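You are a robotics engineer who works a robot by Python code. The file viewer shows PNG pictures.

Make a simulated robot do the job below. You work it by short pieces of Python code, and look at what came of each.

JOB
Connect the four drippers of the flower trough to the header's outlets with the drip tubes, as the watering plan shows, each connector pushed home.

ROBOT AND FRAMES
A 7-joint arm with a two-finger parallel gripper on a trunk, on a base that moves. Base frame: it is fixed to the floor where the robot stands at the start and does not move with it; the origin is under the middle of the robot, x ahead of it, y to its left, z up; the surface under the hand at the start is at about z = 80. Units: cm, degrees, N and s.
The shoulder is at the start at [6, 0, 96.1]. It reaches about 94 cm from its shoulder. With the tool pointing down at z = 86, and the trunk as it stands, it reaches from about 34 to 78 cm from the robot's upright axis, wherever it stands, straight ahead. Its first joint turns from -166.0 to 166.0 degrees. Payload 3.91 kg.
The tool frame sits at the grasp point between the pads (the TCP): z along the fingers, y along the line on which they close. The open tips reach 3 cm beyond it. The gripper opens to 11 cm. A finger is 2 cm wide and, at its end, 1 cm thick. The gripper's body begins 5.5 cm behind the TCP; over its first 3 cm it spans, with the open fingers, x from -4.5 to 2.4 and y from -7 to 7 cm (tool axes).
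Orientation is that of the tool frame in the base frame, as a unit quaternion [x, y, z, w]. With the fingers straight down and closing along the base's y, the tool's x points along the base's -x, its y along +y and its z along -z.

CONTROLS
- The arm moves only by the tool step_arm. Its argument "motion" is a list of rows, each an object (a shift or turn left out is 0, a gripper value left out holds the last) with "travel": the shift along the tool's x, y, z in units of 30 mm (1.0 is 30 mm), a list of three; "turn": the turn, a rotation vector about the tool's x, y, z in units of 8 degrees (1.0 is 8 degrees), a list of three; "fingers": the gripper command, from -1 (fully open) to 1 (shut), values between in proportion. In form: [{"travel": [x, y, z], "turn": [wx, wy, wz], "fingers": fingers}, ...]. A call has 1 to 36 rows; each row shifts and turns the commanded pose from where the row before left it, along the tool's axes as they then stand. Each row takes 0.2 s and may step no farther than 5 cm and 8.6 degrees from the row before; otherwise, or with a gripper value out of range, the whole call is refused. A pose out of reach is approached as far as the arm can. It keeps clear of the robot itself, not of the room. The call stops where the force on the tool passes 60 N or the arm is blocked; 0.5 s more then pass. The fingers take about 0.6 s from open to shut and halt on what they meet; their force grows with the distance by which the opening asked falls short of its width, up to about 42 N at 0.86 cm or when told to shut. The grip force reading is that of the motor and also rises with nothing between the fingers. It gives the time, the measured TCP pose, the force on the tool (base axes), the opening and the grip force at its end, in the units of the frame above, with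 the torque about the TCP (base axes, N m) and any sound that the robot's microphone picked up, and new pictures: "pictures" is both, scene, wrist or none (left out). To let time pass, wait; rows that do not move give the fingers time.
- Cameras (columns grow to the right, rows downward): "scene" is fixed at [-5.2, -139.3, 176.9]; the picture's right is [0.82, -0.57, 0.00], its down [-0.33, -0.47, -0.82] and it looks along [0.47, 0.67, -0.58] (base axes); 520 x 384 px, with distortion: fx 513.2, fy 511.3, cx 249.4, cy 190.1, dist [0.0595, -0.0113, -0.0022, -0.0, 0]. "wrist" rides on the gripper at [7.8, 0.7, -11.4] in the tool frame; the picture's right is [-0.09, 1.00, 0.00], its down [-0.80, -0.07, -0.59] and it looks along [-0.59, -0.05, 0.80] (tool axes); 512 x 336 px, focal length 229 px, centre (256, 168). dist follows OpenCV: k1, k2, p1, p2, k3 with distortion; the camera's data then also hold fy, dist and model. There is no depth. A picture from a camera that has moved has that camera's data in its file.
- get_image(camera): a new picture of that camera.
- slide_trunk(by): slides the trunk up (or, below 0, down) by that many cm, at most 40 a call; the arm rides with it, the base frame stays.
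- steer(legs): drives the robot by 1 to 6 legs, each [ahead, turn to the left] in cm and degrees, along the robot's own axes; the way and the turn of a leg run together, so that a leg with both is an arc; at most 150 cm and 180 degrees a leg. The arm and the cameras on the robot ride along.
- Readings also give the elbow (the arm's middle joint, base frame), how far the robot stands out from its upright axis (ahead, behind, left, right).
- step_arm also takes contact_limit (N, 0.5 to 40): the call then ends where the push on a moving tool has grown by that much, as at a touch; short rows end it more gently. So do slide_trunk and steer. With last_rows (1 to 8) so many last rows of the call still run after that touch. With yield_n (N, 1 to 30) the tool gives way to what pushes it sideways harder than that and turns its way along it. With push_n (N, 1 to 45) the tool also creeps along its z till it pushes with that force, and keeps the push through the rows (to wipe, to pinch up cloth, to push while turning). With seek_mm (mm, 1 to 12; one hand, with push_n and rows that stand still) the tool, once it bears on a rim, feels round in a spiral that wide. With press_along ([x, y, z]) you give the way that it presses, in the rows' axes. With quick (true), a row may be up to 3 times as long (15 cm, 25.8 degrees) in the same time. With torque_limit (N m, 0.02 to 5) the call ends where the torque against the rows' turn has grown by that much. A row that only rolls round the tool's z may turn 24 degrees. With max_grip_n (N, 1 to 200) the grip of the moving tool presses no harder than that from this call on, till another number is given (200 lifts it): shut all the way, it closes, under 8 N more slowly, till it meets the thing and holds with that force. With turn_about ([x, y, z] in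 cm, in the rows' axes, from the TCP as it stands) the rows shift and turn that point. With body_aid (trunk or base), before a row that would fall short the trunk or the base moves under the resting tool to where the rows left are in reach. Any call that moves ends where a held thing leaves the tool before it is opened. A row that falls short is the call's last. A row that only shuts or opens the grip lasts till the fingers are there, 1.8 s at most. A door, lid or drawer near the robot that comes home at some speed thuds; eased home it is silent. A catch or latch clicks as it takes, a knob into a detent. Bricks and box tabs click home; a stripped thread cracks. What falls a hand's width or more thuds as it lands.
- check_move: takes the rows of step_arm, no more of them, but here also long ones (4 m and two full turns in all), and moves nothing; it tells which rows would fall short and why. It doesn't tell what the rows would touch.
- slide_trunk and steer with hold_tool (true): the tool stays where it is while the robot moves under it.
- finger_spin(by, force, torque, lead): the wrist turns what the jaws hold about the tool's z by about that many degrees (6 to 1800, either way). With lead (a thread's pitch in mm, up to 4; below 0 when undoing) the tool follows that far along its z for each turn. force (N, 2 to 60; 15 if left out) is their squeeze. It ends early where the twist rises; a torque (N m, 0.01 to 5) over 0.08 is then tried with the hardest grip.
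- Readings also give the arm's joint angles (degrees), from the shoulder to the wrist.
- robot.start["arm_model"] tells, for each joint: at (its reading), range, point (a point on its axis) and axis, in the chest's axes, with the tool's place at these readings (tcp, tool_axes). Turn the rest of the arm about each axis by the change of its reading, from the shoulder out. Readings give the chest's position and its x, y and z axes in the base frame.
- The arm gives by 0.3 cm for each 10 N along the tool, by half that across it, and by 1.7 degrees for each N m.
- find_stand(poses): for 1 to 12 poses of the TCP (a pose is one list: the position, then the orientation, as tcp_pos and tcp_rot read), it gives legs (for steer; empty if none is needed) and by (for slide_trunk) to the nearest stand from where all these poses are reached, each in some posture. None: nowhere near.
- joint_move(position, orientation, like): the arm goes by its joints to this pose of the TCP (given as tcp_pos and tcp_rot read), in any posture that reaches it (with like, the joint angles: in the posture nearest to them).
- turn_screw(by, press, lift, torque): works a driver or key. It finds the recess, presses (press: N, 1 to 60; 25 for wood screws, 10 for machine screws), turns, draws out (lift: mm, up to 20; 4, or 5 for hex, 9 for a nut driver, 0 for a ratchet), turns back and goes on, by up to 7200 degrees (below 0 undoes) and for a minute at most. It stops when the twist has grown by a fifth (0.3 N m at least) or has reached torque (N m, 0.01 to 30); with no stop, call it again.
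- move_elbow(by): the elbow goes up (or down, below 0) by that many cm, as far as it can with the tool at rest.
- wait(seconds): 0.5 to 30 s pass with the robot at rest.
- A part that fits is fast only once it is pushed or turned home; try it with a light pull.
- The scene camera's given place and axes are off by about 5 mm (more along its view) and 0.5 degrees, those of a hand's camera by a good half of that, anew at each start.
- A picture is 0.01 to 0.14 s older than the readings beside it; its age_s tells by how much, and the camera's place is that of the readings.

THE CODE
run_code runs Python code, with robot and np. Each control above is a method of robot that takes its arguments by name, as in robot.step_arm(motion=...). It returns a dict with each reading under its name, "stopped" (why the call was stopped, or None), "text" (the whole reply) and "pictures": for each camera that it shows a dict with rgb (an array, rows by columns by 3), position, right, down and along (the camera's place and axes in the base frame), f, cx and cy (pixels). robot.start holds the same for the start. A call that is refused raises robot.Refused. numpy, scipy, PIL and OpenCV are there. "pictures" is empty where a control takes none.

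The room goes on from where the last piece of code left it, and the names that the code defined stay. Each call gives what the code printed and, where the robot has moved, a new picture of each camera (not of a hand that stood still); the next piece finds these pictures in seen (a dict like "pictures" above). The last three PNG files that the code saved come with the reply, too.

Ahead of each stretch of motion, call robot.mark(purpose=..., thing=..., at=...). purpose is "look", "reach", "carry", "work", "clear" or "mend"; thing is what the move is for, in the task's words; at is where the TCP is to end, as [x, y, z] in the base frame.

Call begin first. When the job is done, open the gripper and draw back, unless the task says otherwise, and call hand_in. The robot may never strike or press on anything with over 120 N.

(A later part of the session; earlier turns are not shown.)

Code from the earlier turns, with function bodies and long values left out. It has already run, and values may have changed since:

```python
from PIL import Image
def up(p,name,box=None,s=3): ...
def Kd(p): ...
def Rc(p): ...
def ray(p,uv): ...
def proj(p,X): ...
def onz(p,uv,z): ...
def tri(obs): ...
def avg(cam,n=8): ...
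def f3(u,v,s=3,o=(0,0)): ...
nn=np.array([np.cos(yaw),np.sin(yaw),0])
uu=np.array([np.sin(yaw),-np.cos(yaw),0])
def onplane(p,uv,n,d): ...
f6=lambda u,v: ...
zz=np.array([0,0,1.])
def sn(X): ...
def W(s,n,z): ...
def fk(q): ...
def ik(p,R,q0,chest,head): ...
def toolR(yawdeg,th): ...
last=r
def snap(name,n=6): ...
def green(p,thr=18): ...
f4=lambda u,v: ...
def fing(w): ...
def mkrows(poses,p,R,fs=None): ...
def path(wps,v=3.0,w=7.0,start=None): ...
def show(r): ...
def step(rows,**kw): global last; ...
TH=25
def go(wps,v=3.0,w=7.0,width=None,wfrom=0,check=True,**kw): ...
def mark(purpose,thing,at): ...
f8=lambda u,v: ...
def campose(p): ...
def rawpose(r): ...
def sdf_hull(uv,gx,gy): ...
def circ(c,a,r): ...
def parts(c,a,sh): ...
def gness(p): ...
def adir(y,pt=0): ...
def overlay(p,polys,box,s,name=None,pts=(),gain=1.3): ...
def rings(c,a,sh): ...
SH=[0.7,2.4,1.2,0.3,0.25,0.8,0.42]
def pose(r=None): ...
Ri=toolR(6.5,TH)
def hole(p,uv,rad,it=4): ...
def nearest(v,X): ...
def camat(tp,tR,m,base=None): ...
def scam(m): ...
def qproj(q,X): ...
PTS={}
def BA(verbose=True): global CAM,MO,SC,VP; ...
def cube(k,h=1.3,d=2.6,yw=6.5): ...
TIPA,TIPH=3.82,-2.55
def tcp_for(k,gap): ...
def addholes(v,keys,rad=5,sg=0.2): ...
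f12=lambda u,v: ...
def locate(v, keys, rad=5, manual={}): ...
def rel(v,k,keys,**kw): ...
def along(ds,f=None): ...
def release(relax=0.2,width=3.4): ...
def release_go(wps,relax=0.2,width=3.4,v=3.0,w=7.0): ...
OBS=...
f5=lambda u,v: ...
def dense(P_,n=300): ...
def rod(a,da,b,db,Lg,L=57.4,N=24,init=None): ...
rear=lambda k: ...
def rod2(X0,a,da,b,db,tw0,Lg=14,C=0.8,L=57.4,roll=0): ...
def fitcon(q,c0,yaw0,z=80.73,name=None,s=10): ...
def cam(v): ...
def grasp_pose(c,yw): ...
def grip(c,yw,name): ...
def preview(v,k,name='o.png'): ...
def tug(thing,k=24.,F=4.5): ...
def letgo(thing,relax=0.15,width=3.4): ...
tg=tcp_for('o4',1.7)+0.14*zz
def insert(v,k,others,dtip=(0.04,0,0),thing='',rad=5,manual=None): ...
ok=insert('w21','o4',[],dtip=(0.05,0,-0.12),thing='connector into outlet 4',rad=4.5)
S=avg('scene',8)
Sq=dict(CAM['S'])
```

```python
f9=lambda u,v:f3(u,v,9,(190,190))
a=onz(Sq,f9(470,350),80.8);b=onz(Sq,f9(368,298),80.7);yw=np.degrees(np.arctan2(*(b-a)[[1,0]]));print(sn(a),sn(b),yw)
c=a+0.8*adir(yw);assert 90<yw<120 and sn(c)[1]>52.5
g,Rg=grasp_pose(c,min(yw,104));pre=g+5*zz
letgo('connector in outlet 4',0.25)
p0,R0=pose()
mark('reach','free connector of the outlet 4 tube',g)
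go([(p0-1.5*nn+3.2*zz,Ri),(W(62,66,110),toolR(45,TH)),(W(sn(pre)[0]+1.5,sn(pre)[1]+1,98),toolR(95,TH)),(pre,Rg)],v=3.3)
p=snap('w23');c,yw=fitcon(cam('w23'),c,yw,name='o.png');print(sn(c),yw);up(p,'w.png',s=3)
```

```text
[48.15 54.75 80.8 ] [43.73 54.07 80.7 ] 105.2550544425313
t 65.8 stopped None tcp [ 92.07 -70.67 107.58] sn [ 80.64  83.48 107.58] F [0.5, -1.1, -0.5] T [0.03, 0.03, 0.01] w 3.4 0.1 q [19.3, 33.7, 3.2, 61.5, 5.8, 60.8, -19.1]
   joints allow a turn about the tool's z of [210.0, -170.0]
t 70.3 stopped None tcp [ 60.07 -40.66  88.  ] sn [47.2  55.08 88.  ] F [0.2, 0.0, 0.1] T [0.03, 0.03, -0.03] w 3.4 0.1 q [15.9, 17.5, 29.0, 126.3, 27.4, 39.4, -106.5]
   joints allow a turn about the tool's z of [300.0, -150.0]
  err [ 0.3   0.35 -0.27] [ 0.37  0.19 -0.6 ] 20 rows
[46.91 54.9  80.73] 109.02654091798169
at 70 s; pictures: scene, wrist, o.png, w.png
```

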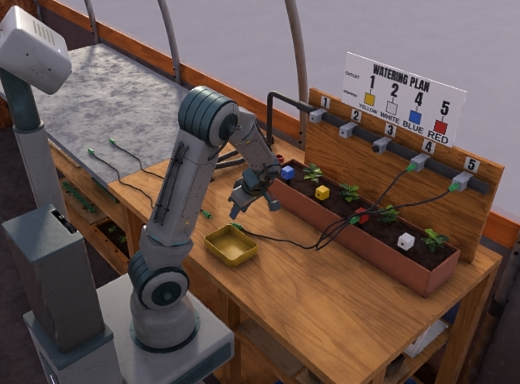

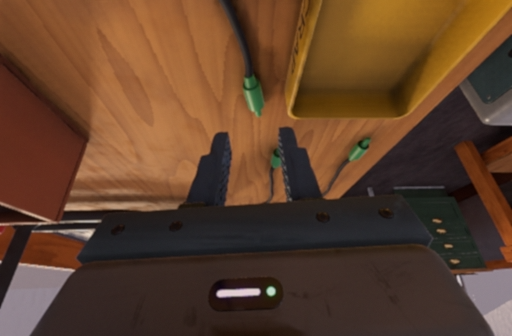

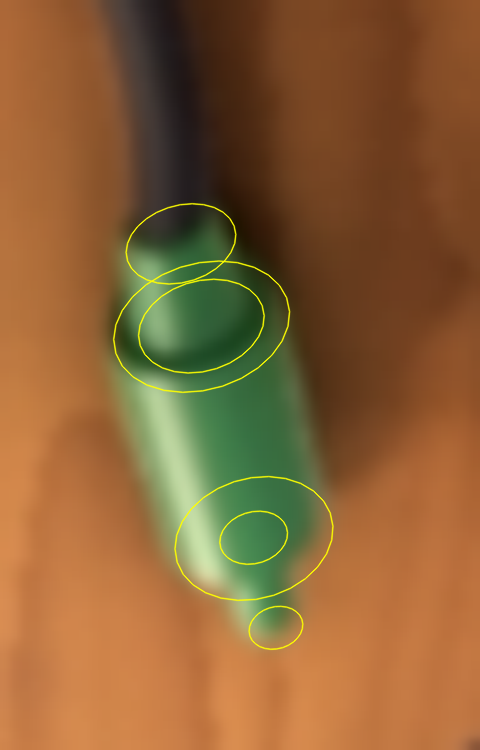

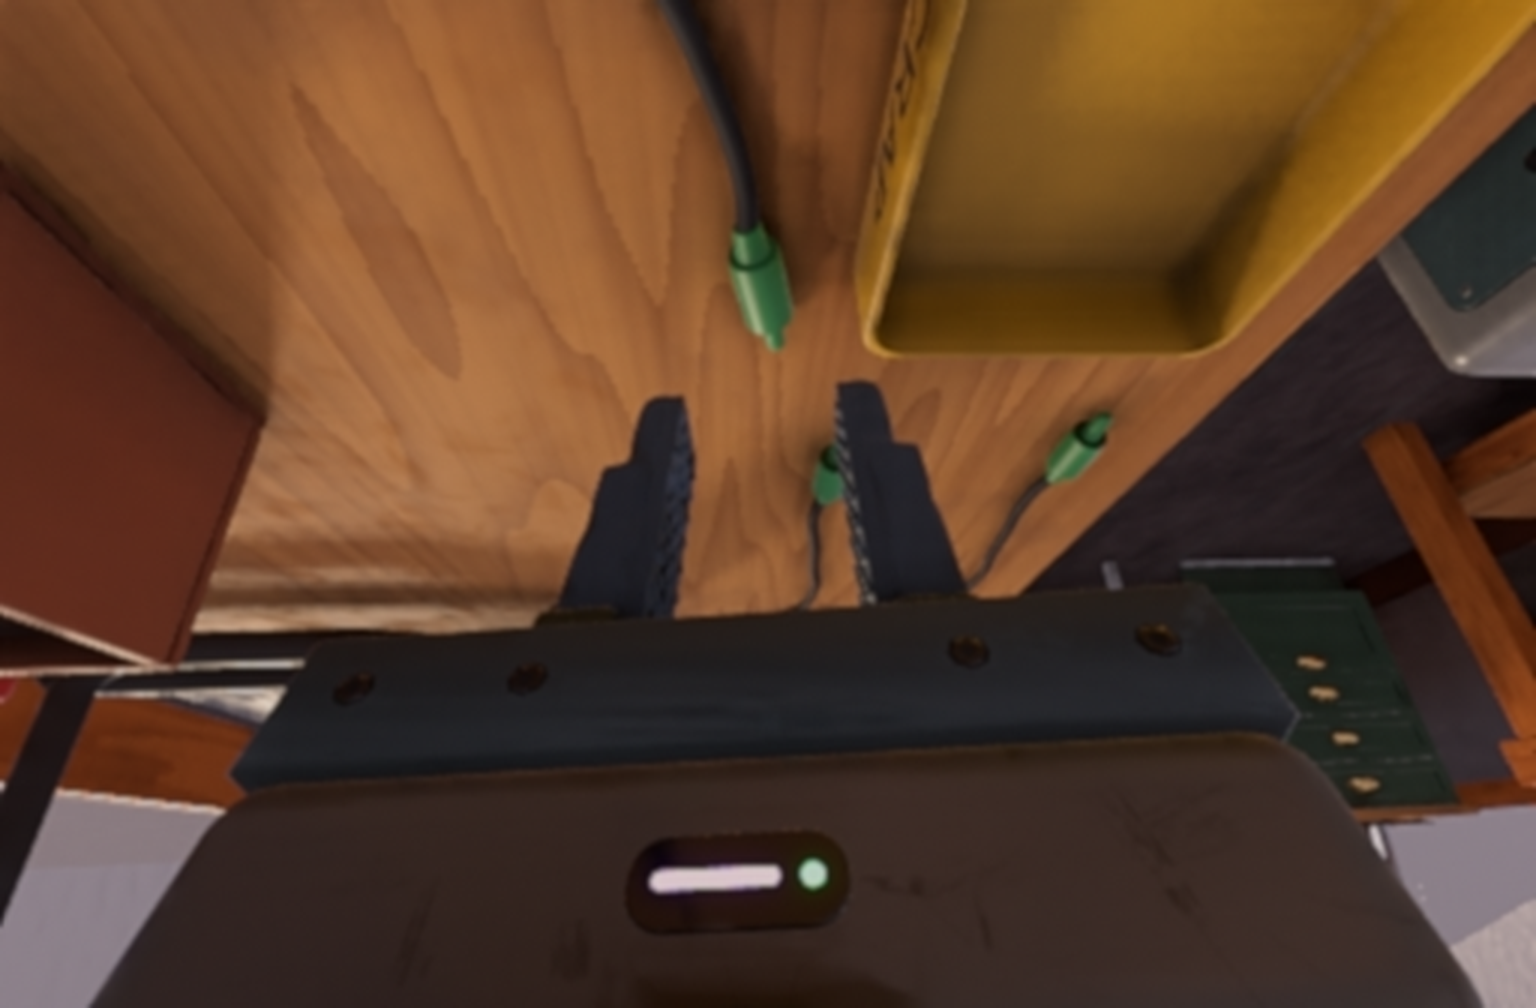

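```python
c0=camat(np.zeros(3),np.eye(3),MO)
for uv in (f8(975,485),f8(1015,615),f8(1085,625),f8(1150,820),f8(1220,1020),f8(235,678),f8(165,695)): print(onplane(c0,uv,np.array([1.,0,0]),1.0))
q=cam('w23')
print([sn(tri([(q,a),(CAM['w1'],b)])[0]) for a,b in ((f3(872,350),f4(1210,160)),)])
for z in (83,83.4): print([sn(onz(q,f3(*uv),z)) for uv in ((866,335),(900,205),(950,5),(900,357))])
print(sn(onz(q,f3(857,265),80.05)),sn(onz(q,f3(903,5),80.05)))
```

```text
[1.   2.97 2.17]
[1.   2.96 0.11]
[ 1.    3.43 -0.1 ]
[ 1.    3.38 -2.41]
[ 1.    3.37 -4.19]
[ 1.   -2.87  0.05]
[ 1.   -3.37 -0.11]
[array([45.76, 51.89, 82.91])]
[array([46.44, 52.17, 83.  ]), array([50.3 , 52.12, 83.  ]), array([53.97, 52.11, 83.  ]), array([45.59, 51.11, 83.  ])]
[array([46.89, 52.29, 83.4 ]), array([50.61, 52.24, 83.4 ]), array([54.16, 52.23, 83.4 ]), array([46.07, 51.27, 83.4 ])]
[46.   52.02 80.05] [52.53 52.15 80.05]
at 70 s; pictures: none, as the robot has not moved
```

```python
def grip(c,yw,name,width=None,off=np.zeros(3)):
    g,Rg=grasp_pose(c-0.19*adir(yw)+off,yw);g[2]=83.5;ps=path([(g,Rg)],v=1.1)+[(g-0.16*zz,Rg),(g-0.32*zz,Rg)]
    r=step(mkrows(ps,*pose(),[None if width is None else fing(width)]*len(ps)),contact_limit=3)
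    if pose()[0][2]>83.6: print('stopped high');return
    step([{'fingers':1.0}])
    p=snap(name);q=cam(name);tp,tR=p['tcp'];print('at',sn(tp),'wanted',sn(g))
    a=tR@Ri.T@nn;cc=tp+tR@Ri.T@((TIPA-3.6)*nn+TIPH*zz+0.04*uu)
    Image.fromarray(np.hstack([overlay(q,rings(cc,a,SH),(226,115,286,175),12,gain=1.5),overlay(q,[],(226,115,286,175),12,gain=1.5)])).save('o.png')
grip(c,109,'w24',width=2.4,off=0.15*nn)
```

```text
t 72.7 stopped None tcp [ 59.96 -40.79  83.29] sn [47.32 54.96 83.29] F [-0.2, 0.7, 0.1] T [-0.01, 0.0, -0.03] w 2.41 0.2 q [14.8, 24.7, 28.9, 126.6, 24.0, 33.9, -111.3]
   joints allow a turn about the tool's z of [310.0, -140.0]
t 73.3 stopped None tcp [ 59.97 -40.78  83.28] sn [47.31 54.97 83.28] F [-0.7, -1.3, -0.6] T [-0.03, -0.02, -0.03] w 1.2 41.5 q [14.8, 24.7, 28.9, 126.6, 24.0, 33.8, -111.3]
   mean force [-0.17, 0.08, 0.34]
   joints allow a turn about the tool's z of [310.0, -140.0]
at [47.26 54.97 83.33] wanted [47.29 55.13 83.5 ]
at 73 s; pictures: scene, wrist, o.png
```

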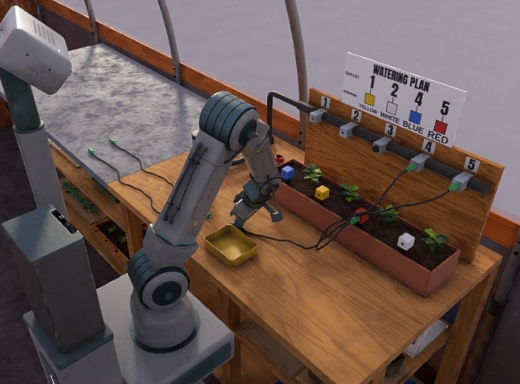

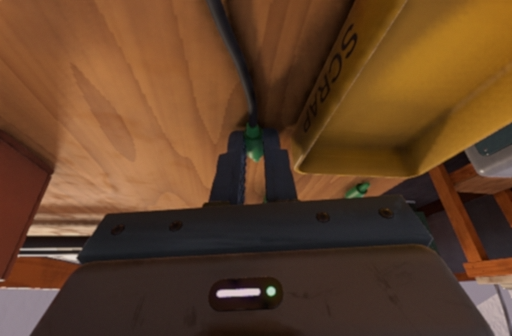

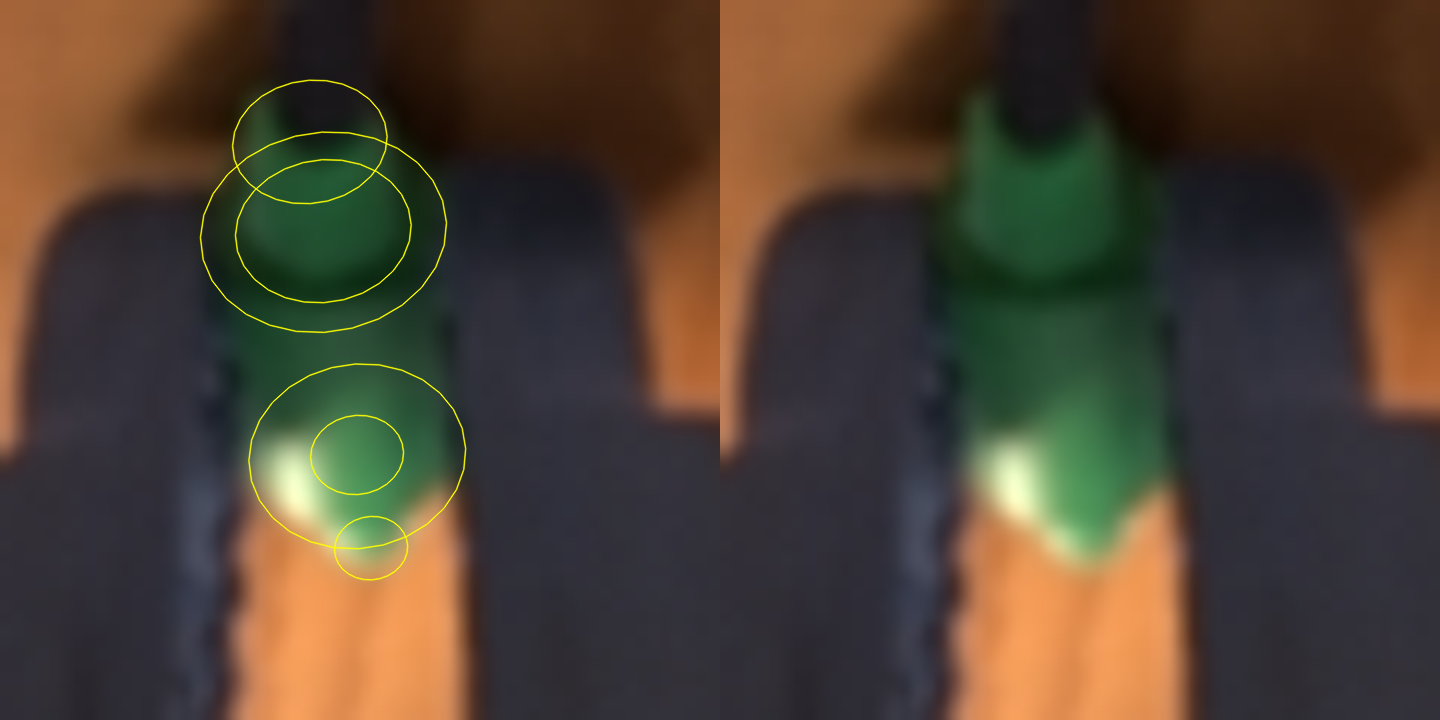

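```python
tg=tcp_for('blue',1.7)+0.05*zz
mark('carry','connector to the blue dripper',tg)
go([(W(47.3,56,88.5),toolR(100,TH)),(W(47.7,61.5,94.5),toolR(45,TH)),(tg,Ri)],v=2.5)
p=snap('w25');preview('w25','blue')
S=avg('scene',4);up(S,'s.png',box=(200,90,480,300),s=5)
```

```text
t 76.8 stopped None tcp [ 71.17 -40.18  95.17] sn [47.98 66.16 95.17] F [0.3, -0.1, 0.0] T [0.03, 0.02, 0.03] w 1.2 41.9 q [-21.7, 13.0, -1.6, 114.9, -16.4, 29.7, 32.8]
   joints allow a turn about the tool's z of [210.0, -250.0]
  err [-0.02 -0.02  0.09] [-0.13  0.22  0.09] 16 rows
at 77 s; pictures: scene, wrist, o.png, s.png
```

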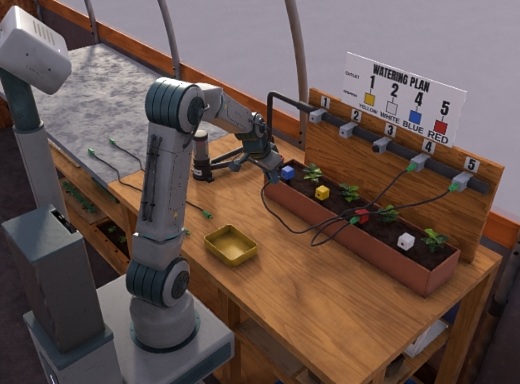

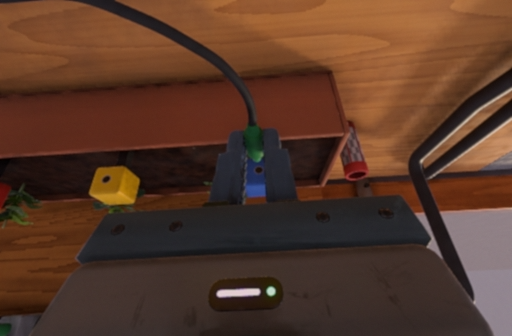

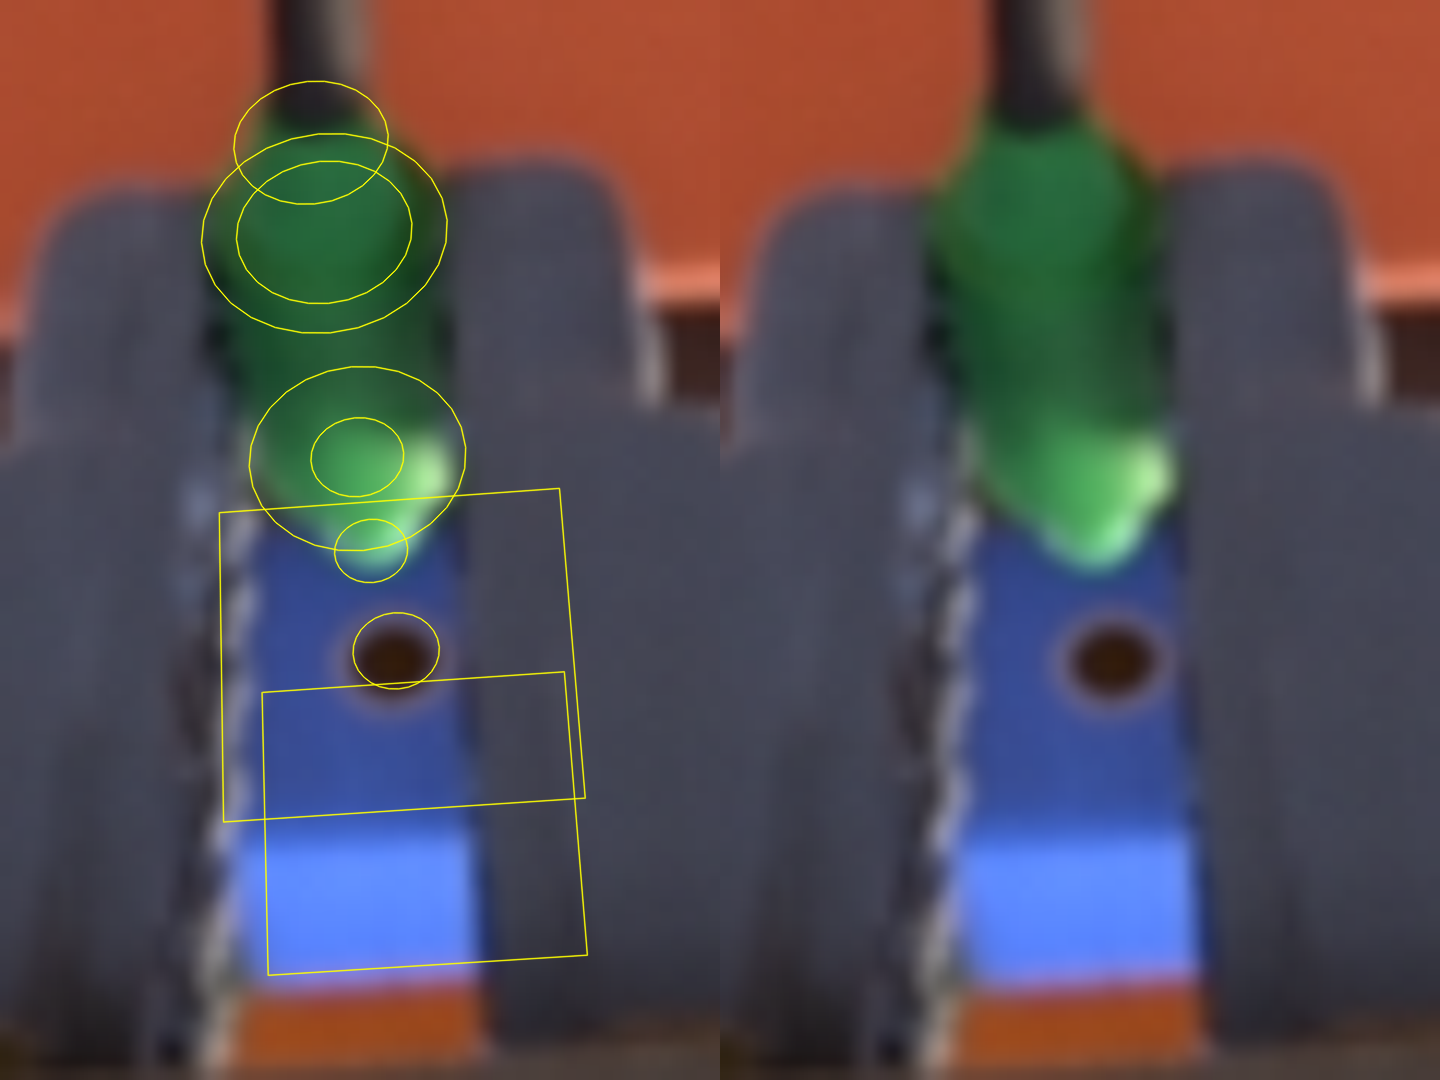

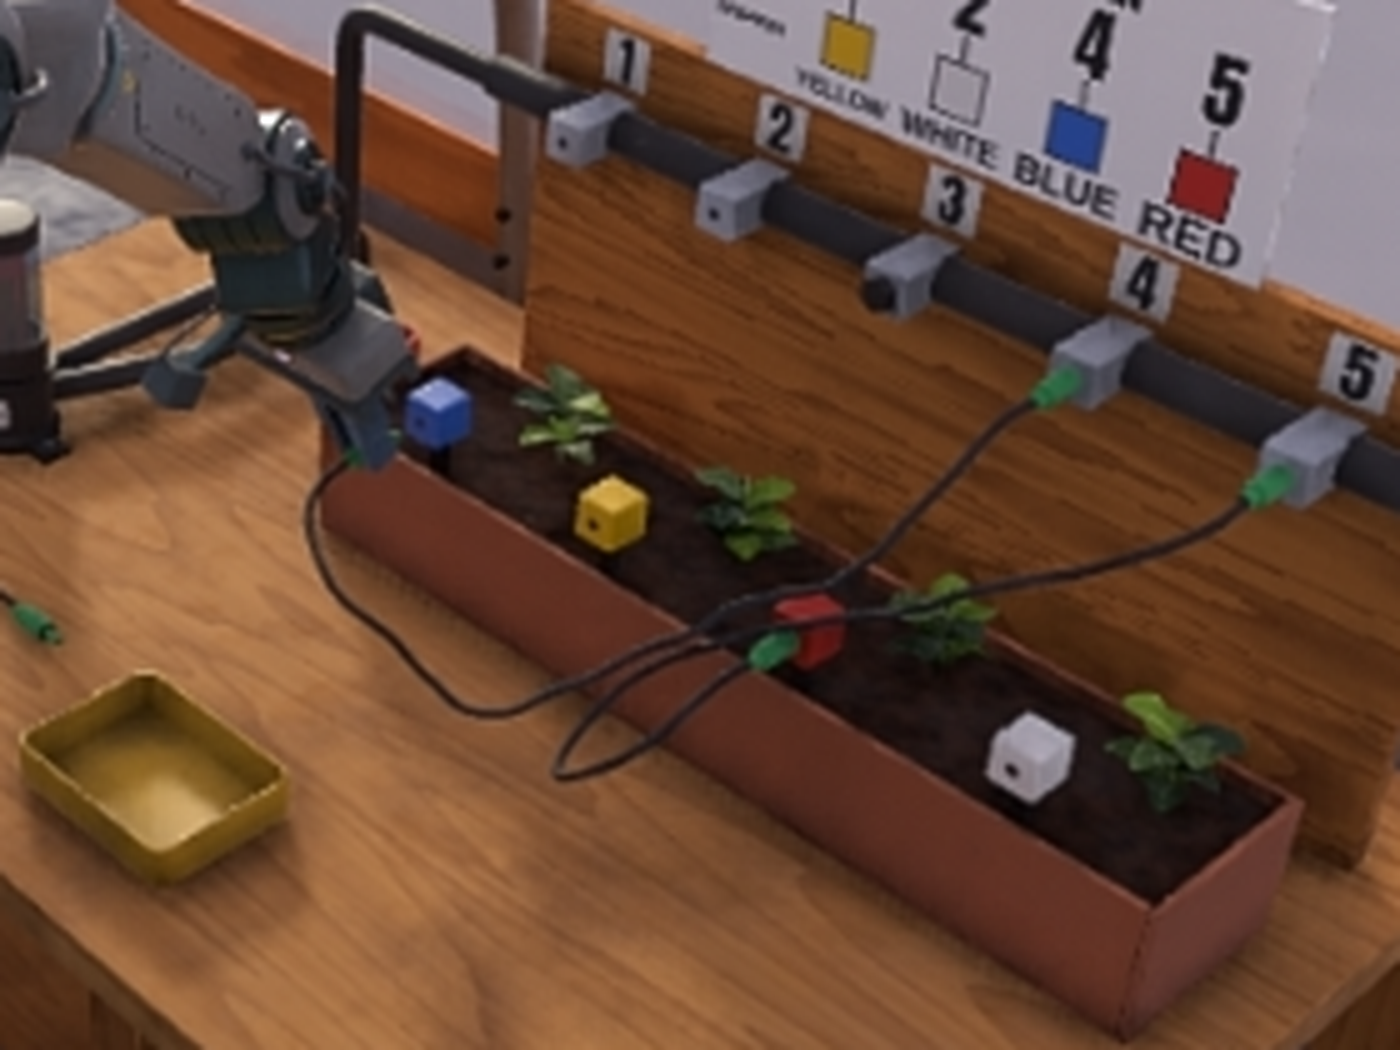

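```python
fp=lambda u,v:f3(u,v,12,(226,115))
ok=insert('w25','blue',['yellow'],dtip=(0.03,0,-0.08),thing='connector into the blue dripper',manual=fp(392,663));print(ok)
p=snap('w26');preview('w26','blue');rel('w26','blue',['yellow'])
if ok=='snap' and (last['stopped'] or -np.array(last['wrist_force'])@nn>9): tug('connector in the blue dripper',k=20)
```

```text
yellow [105.66 178.82] [-0.2  -0.05]
hole - tip [-0.02  1.78  0.01]
t 80.5 stopped stopped in row 14: the force on the tool changed by as much as was asked; the commanded pose now lies on the row's line, as far along as the tool got tcp [ 74.25 -39.67  95.21] sn [47.82 69.28 95.21] F [-4.7, 1.3, 0.3] T [0.07, 0.15, 0.04] w 1.2 41.9 q [-19.4, 17.1, -0.6, 108.9, -13.8, 31.8, 29.0]
   joints allow a turn about the tool's z of [210.0, -240.0]
   heard snap
   stopped in row 14 the force on the tool changed by as much as was asked; the commanded pose now lies on the row's line, as far along as the tool got
depth [-0.18  1.37  0.1 ]
snap
w26 tip - hole [-0.06  1.23  0.16] vs reading [-0.19  1.41  0.23]
t 81.4 stopped None tcp [ 74.28 -39.66  95.04] sn [47.81 69.31 95.04] F [7.0, 5.1, -0.5] T [0.1, -0.15, 0.16] w 1.2 41.5 q [-20.0, 16.5, -1.3, 110.0, -14.8, 30.2, 30.2]
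   mean force [5.97, 5.6, -0.84]
   joints allow a turn about the tool's z of [210.0, -240.0]
pull 6.6 moved -0.04
at 81 s; pictures: scene, wrist, o.png
```

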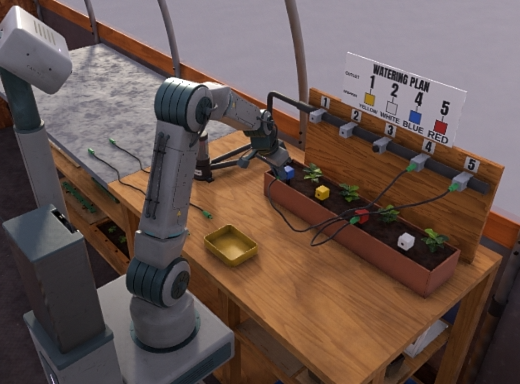

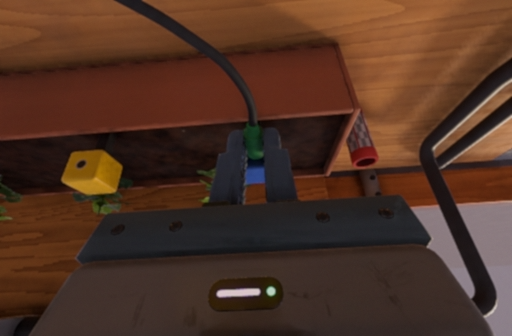

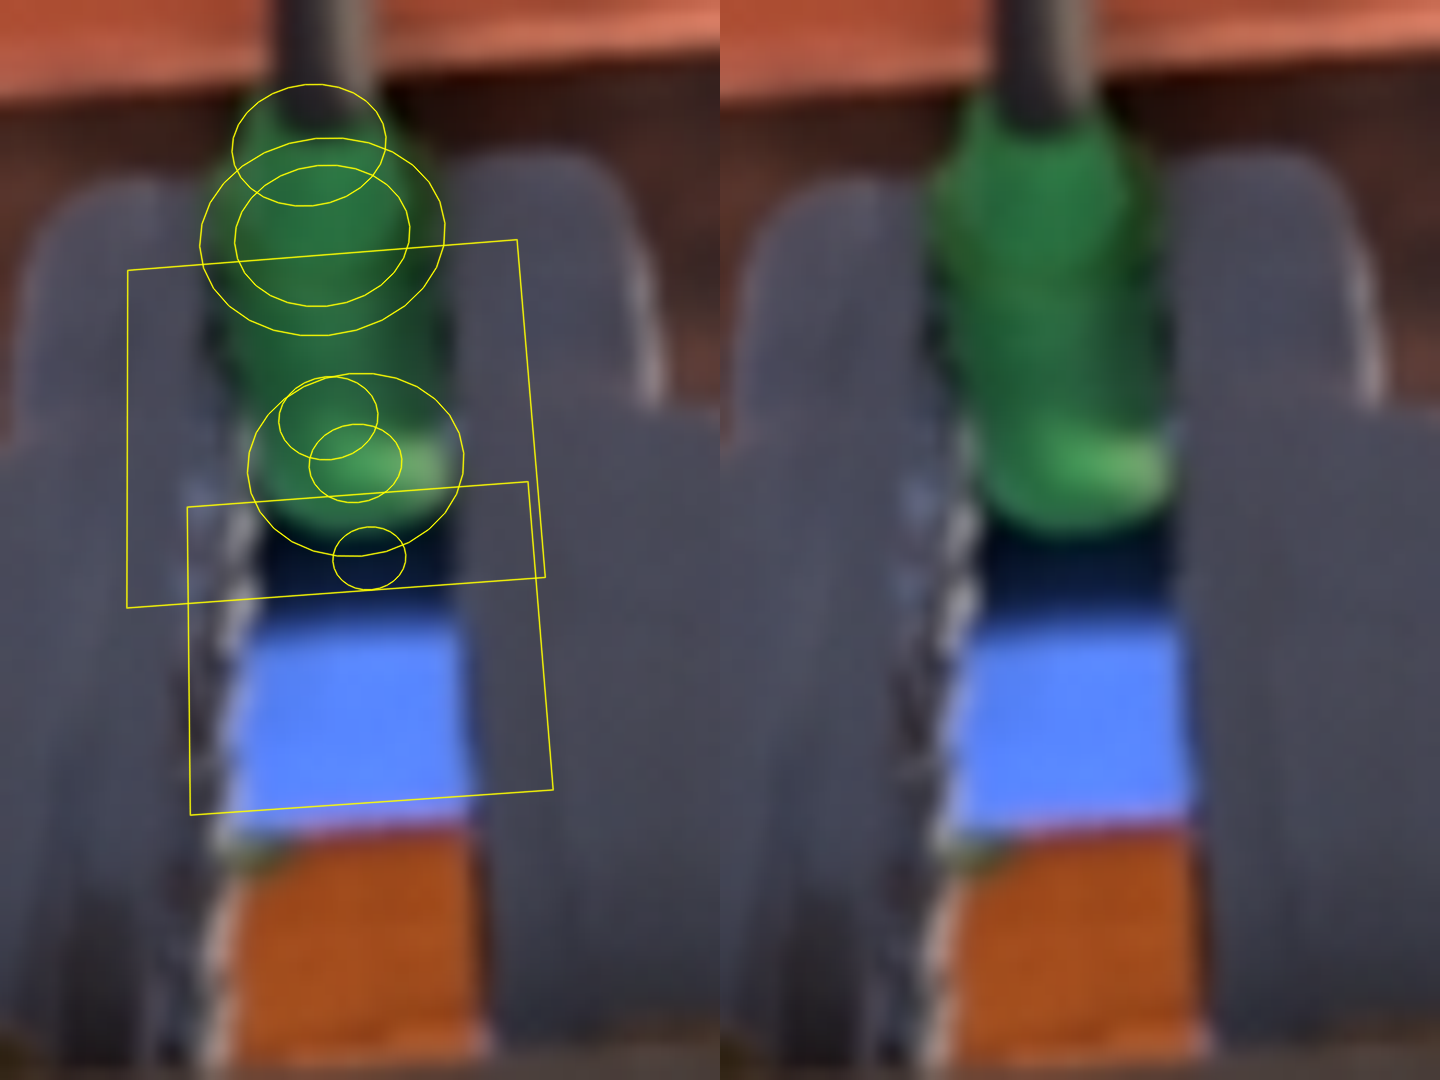

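```python
def letgo(thing,width=3.4):
    p0,R0=pose();mark('clear',thing,p0);d=np.array(last['mean force'])/24
    return step([{'travel':(R0.T@d/3).tolist(),'fingers':fing(width)},{'fingers':fing(width)}])
c,yw=fitcon(CAM['w1'],W(34.7,51.6,80.7),-82);print(sn(c),yw)
c,yw=fitcon(cam('w13'),c,yw);print(sn(c),yw)
assert abs(yw+82)<10 and np.linalg.norm(sn(c)-[34.7,51.5,80.7])<1
g,Rg=grasp_pose(c,yw);pre=g+3.5*zz
letgo('connector in the blue dripper')
p0,R0=pose()
mark('reach','right connector of the third drip tube',g)
go([(p0-1.4*nn+3.2*zz,Ri),(W(41,59,99),toolR(-35,TH)),(W(35.3,52.5,92),toolR(yw+10,TH)),(pre,Rg)],v=3.0)
p=snap('w27');c,yw=fitcon(cam('w27'),c,yw,name='o.png');print(sn(c),yw)
S=avg('scene',4);up(S,'s.png',box=(200,90,480,300),s=5)
```

```text
[34.5  51.4  80.73] -85.70812264907087
[34.28 51.42 80.73] -83.75916783487622
t 82.0 stopped None tcp [ 74.15 -39.82  95.12] sn [47.96 69.17 95.12] F [-0.4, 0.3, 0.5] T [-0.04, 0.0, -0.02] w 3.41 0.1 q [-20.1, 16.7, -1.3, 109.6, -15.0, 30.9, 30.2]
   joints allow a turn about the tool's z of [210.0, -240.0]
t 85.5 stopped None tcp [ 54.99 -27.85  86.79] sn [33.9  51.48 86.79] F [-1.1, -0.5, -1.4] T [0.01, 0.02, 0.01] w 3.41 0.1 q [-53.1, 30.4, -6.4, 104.0, -14.9, 65.4, 145.9]
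   joints allow a turn about the tool's z of [100.0, -360.0]
  err [ 0.05  0.24 -0.01] [-0.13 -0.09 -0.05] 15 rows
[34.57 51.34 80.73] -85.2336751287844
at 85 s; pictures: scene, wrist, o.png, s.png
```

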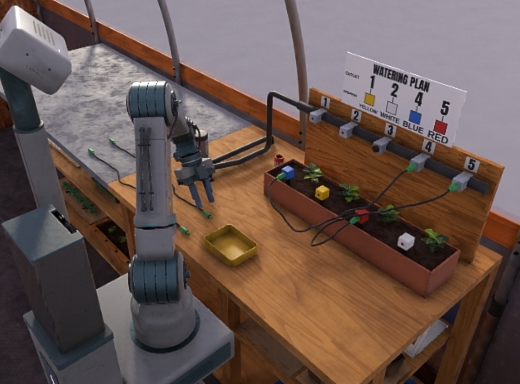

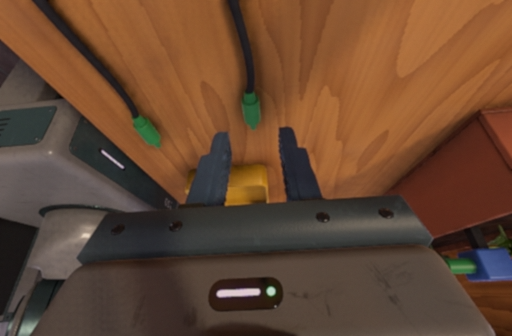

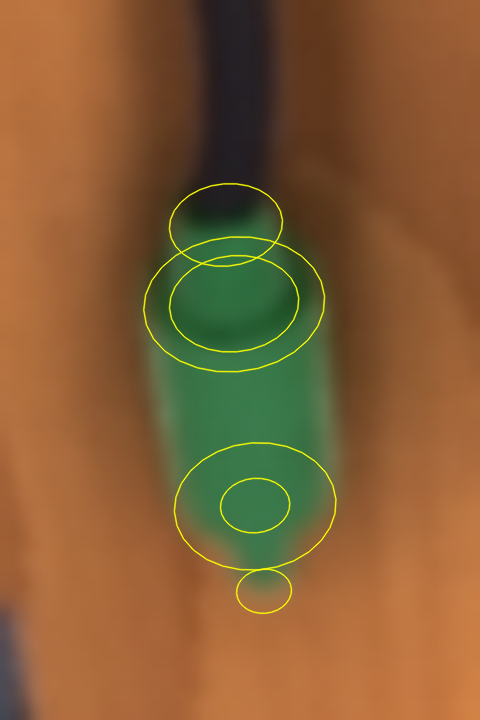

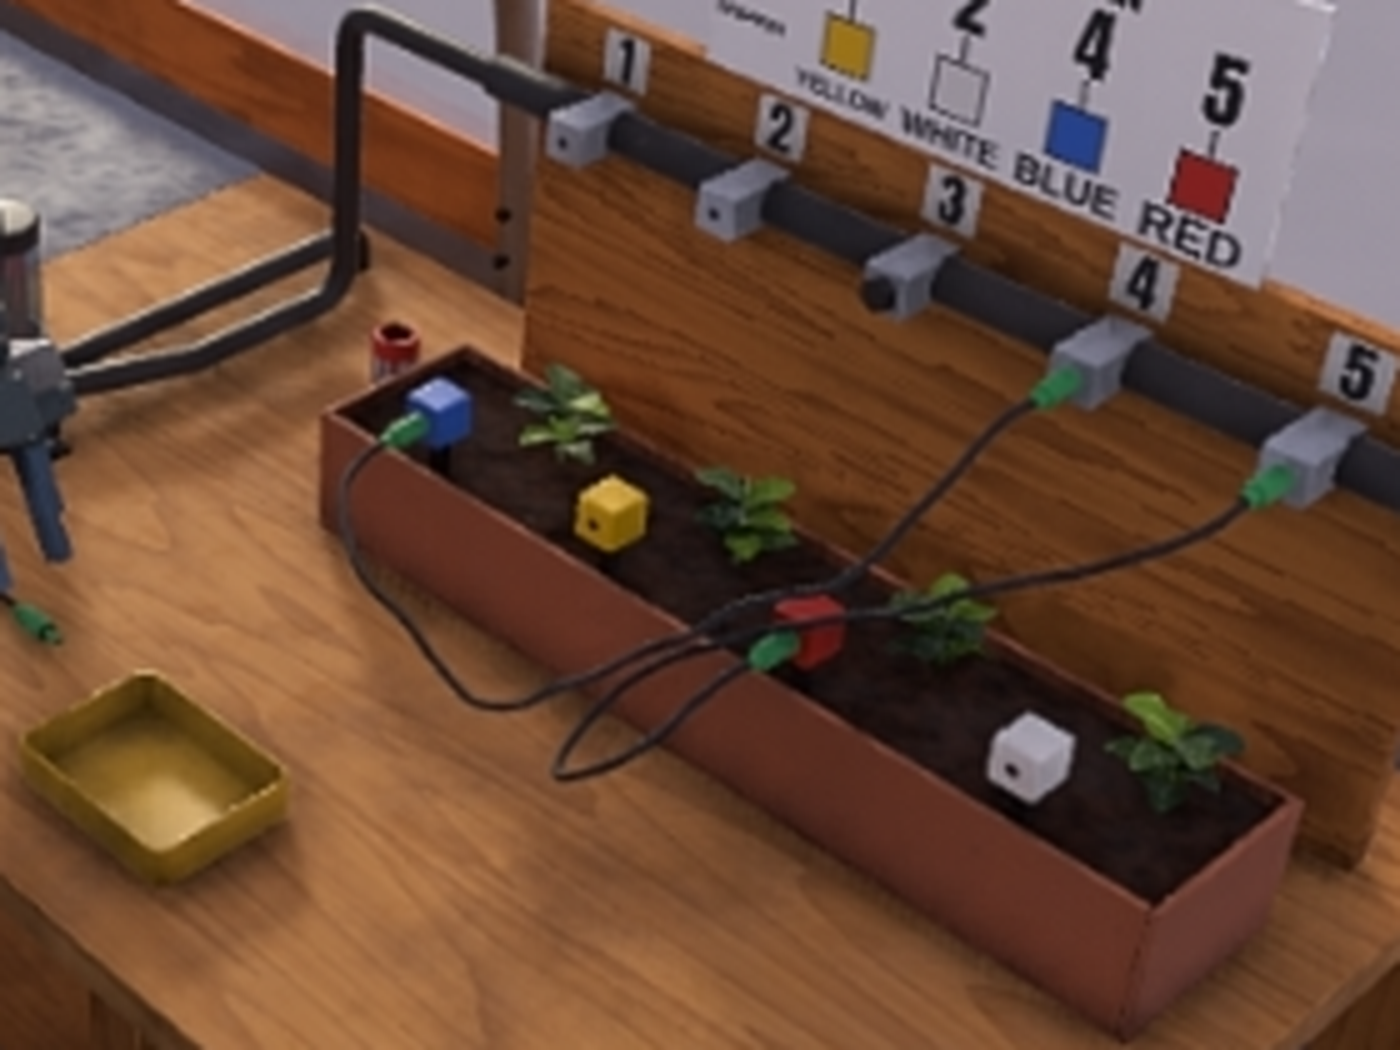

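```python
grip(c,yw,'w28',off=-0.06*adir(yw))
```

```text
t 87.5 stopped None tcp [ 54.98 -28.13  83.22] sn [34.17 51.44 83.22] F [-0.3, 0.2, -1.3] T [0.01, -0.05, -0.01] w 3.41 0.1 q [-52.7, 33.7, -6.7, 105.4, -14.0, 60.9, 147.3]
   joints allow a turn about the tool's z of [90.0, -360.0]
t 88.1 stopped None tcp [ 54.99 -28.11  83.25] sn [34.15 51.45 83.25] F [-0.3, 0.1, -0.4] T [-0.01, 0.03, 0.04] w 1.19 41.8 q [-52.7, 33.7, -6.7, 105.4, -14.0, 61.0, 147.3]
   mean force [0.42, -0.02, 0.23]
   joints allow a turn about the tool's z of [90.0, -360.0]
at [34.11 51.4  83.26] wanted [34.12 51.35 83.5 ]
at 88 s; pictures: scene, wrist, o.png
```

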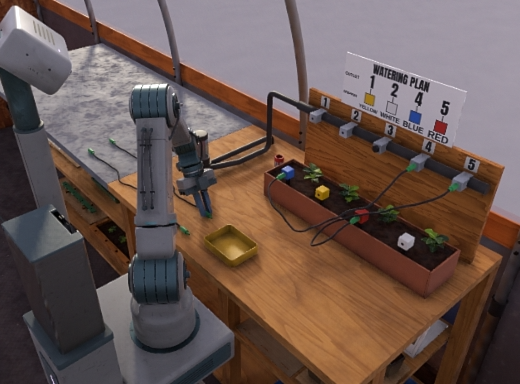

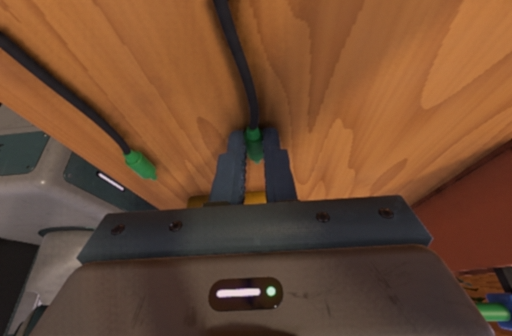

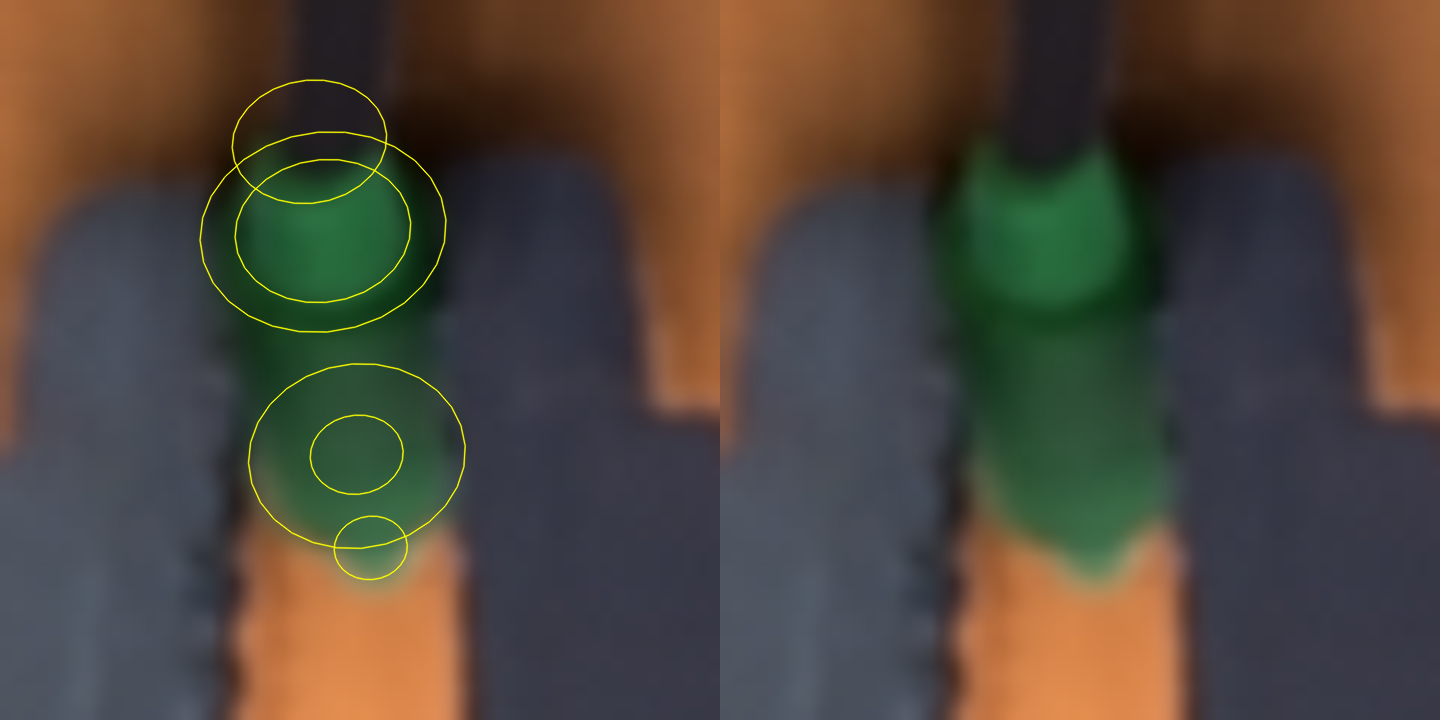

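```python
tg=tcp_for('yellow',1.7)
mark('carry','connector to the yellow dripper',tg)
go([(W(36,51.5,89),toolR(-80,TH)),(W(48,52.5,96.5),toolR(-52,TH)),(W(59.5,56.5,99),toolR(-15,TH)),(W(61.8,63,97.5),toolR(4,TH)),(tg,Ri)],v=2.5)
p=snap('w29');preview('w29','yellow')
S=avg('scene',4);up(S,'s.png',box=(100,90,420,300),s=5)
```

```text
t 92.3 stopped None tcp [ 72.84 -54.24  94.74] sn [62.14 66.23 94.74] F [-0.1, 0.2, -0.3] T [0.0, -0.05, 0.0] w 1.22 42.3 q [-25.9, 10.9, -28.1, 120.2, 12.3, 25.5, -10.1]
   joints allow a turn about the tool's z of [230.0, -230.0]
  err [ 0.11 -0.21 -0.19] [ 0.1   0.   -0.34] 18 rows
at 92 s; pictures: scene, wrist, o.png, s.png
```

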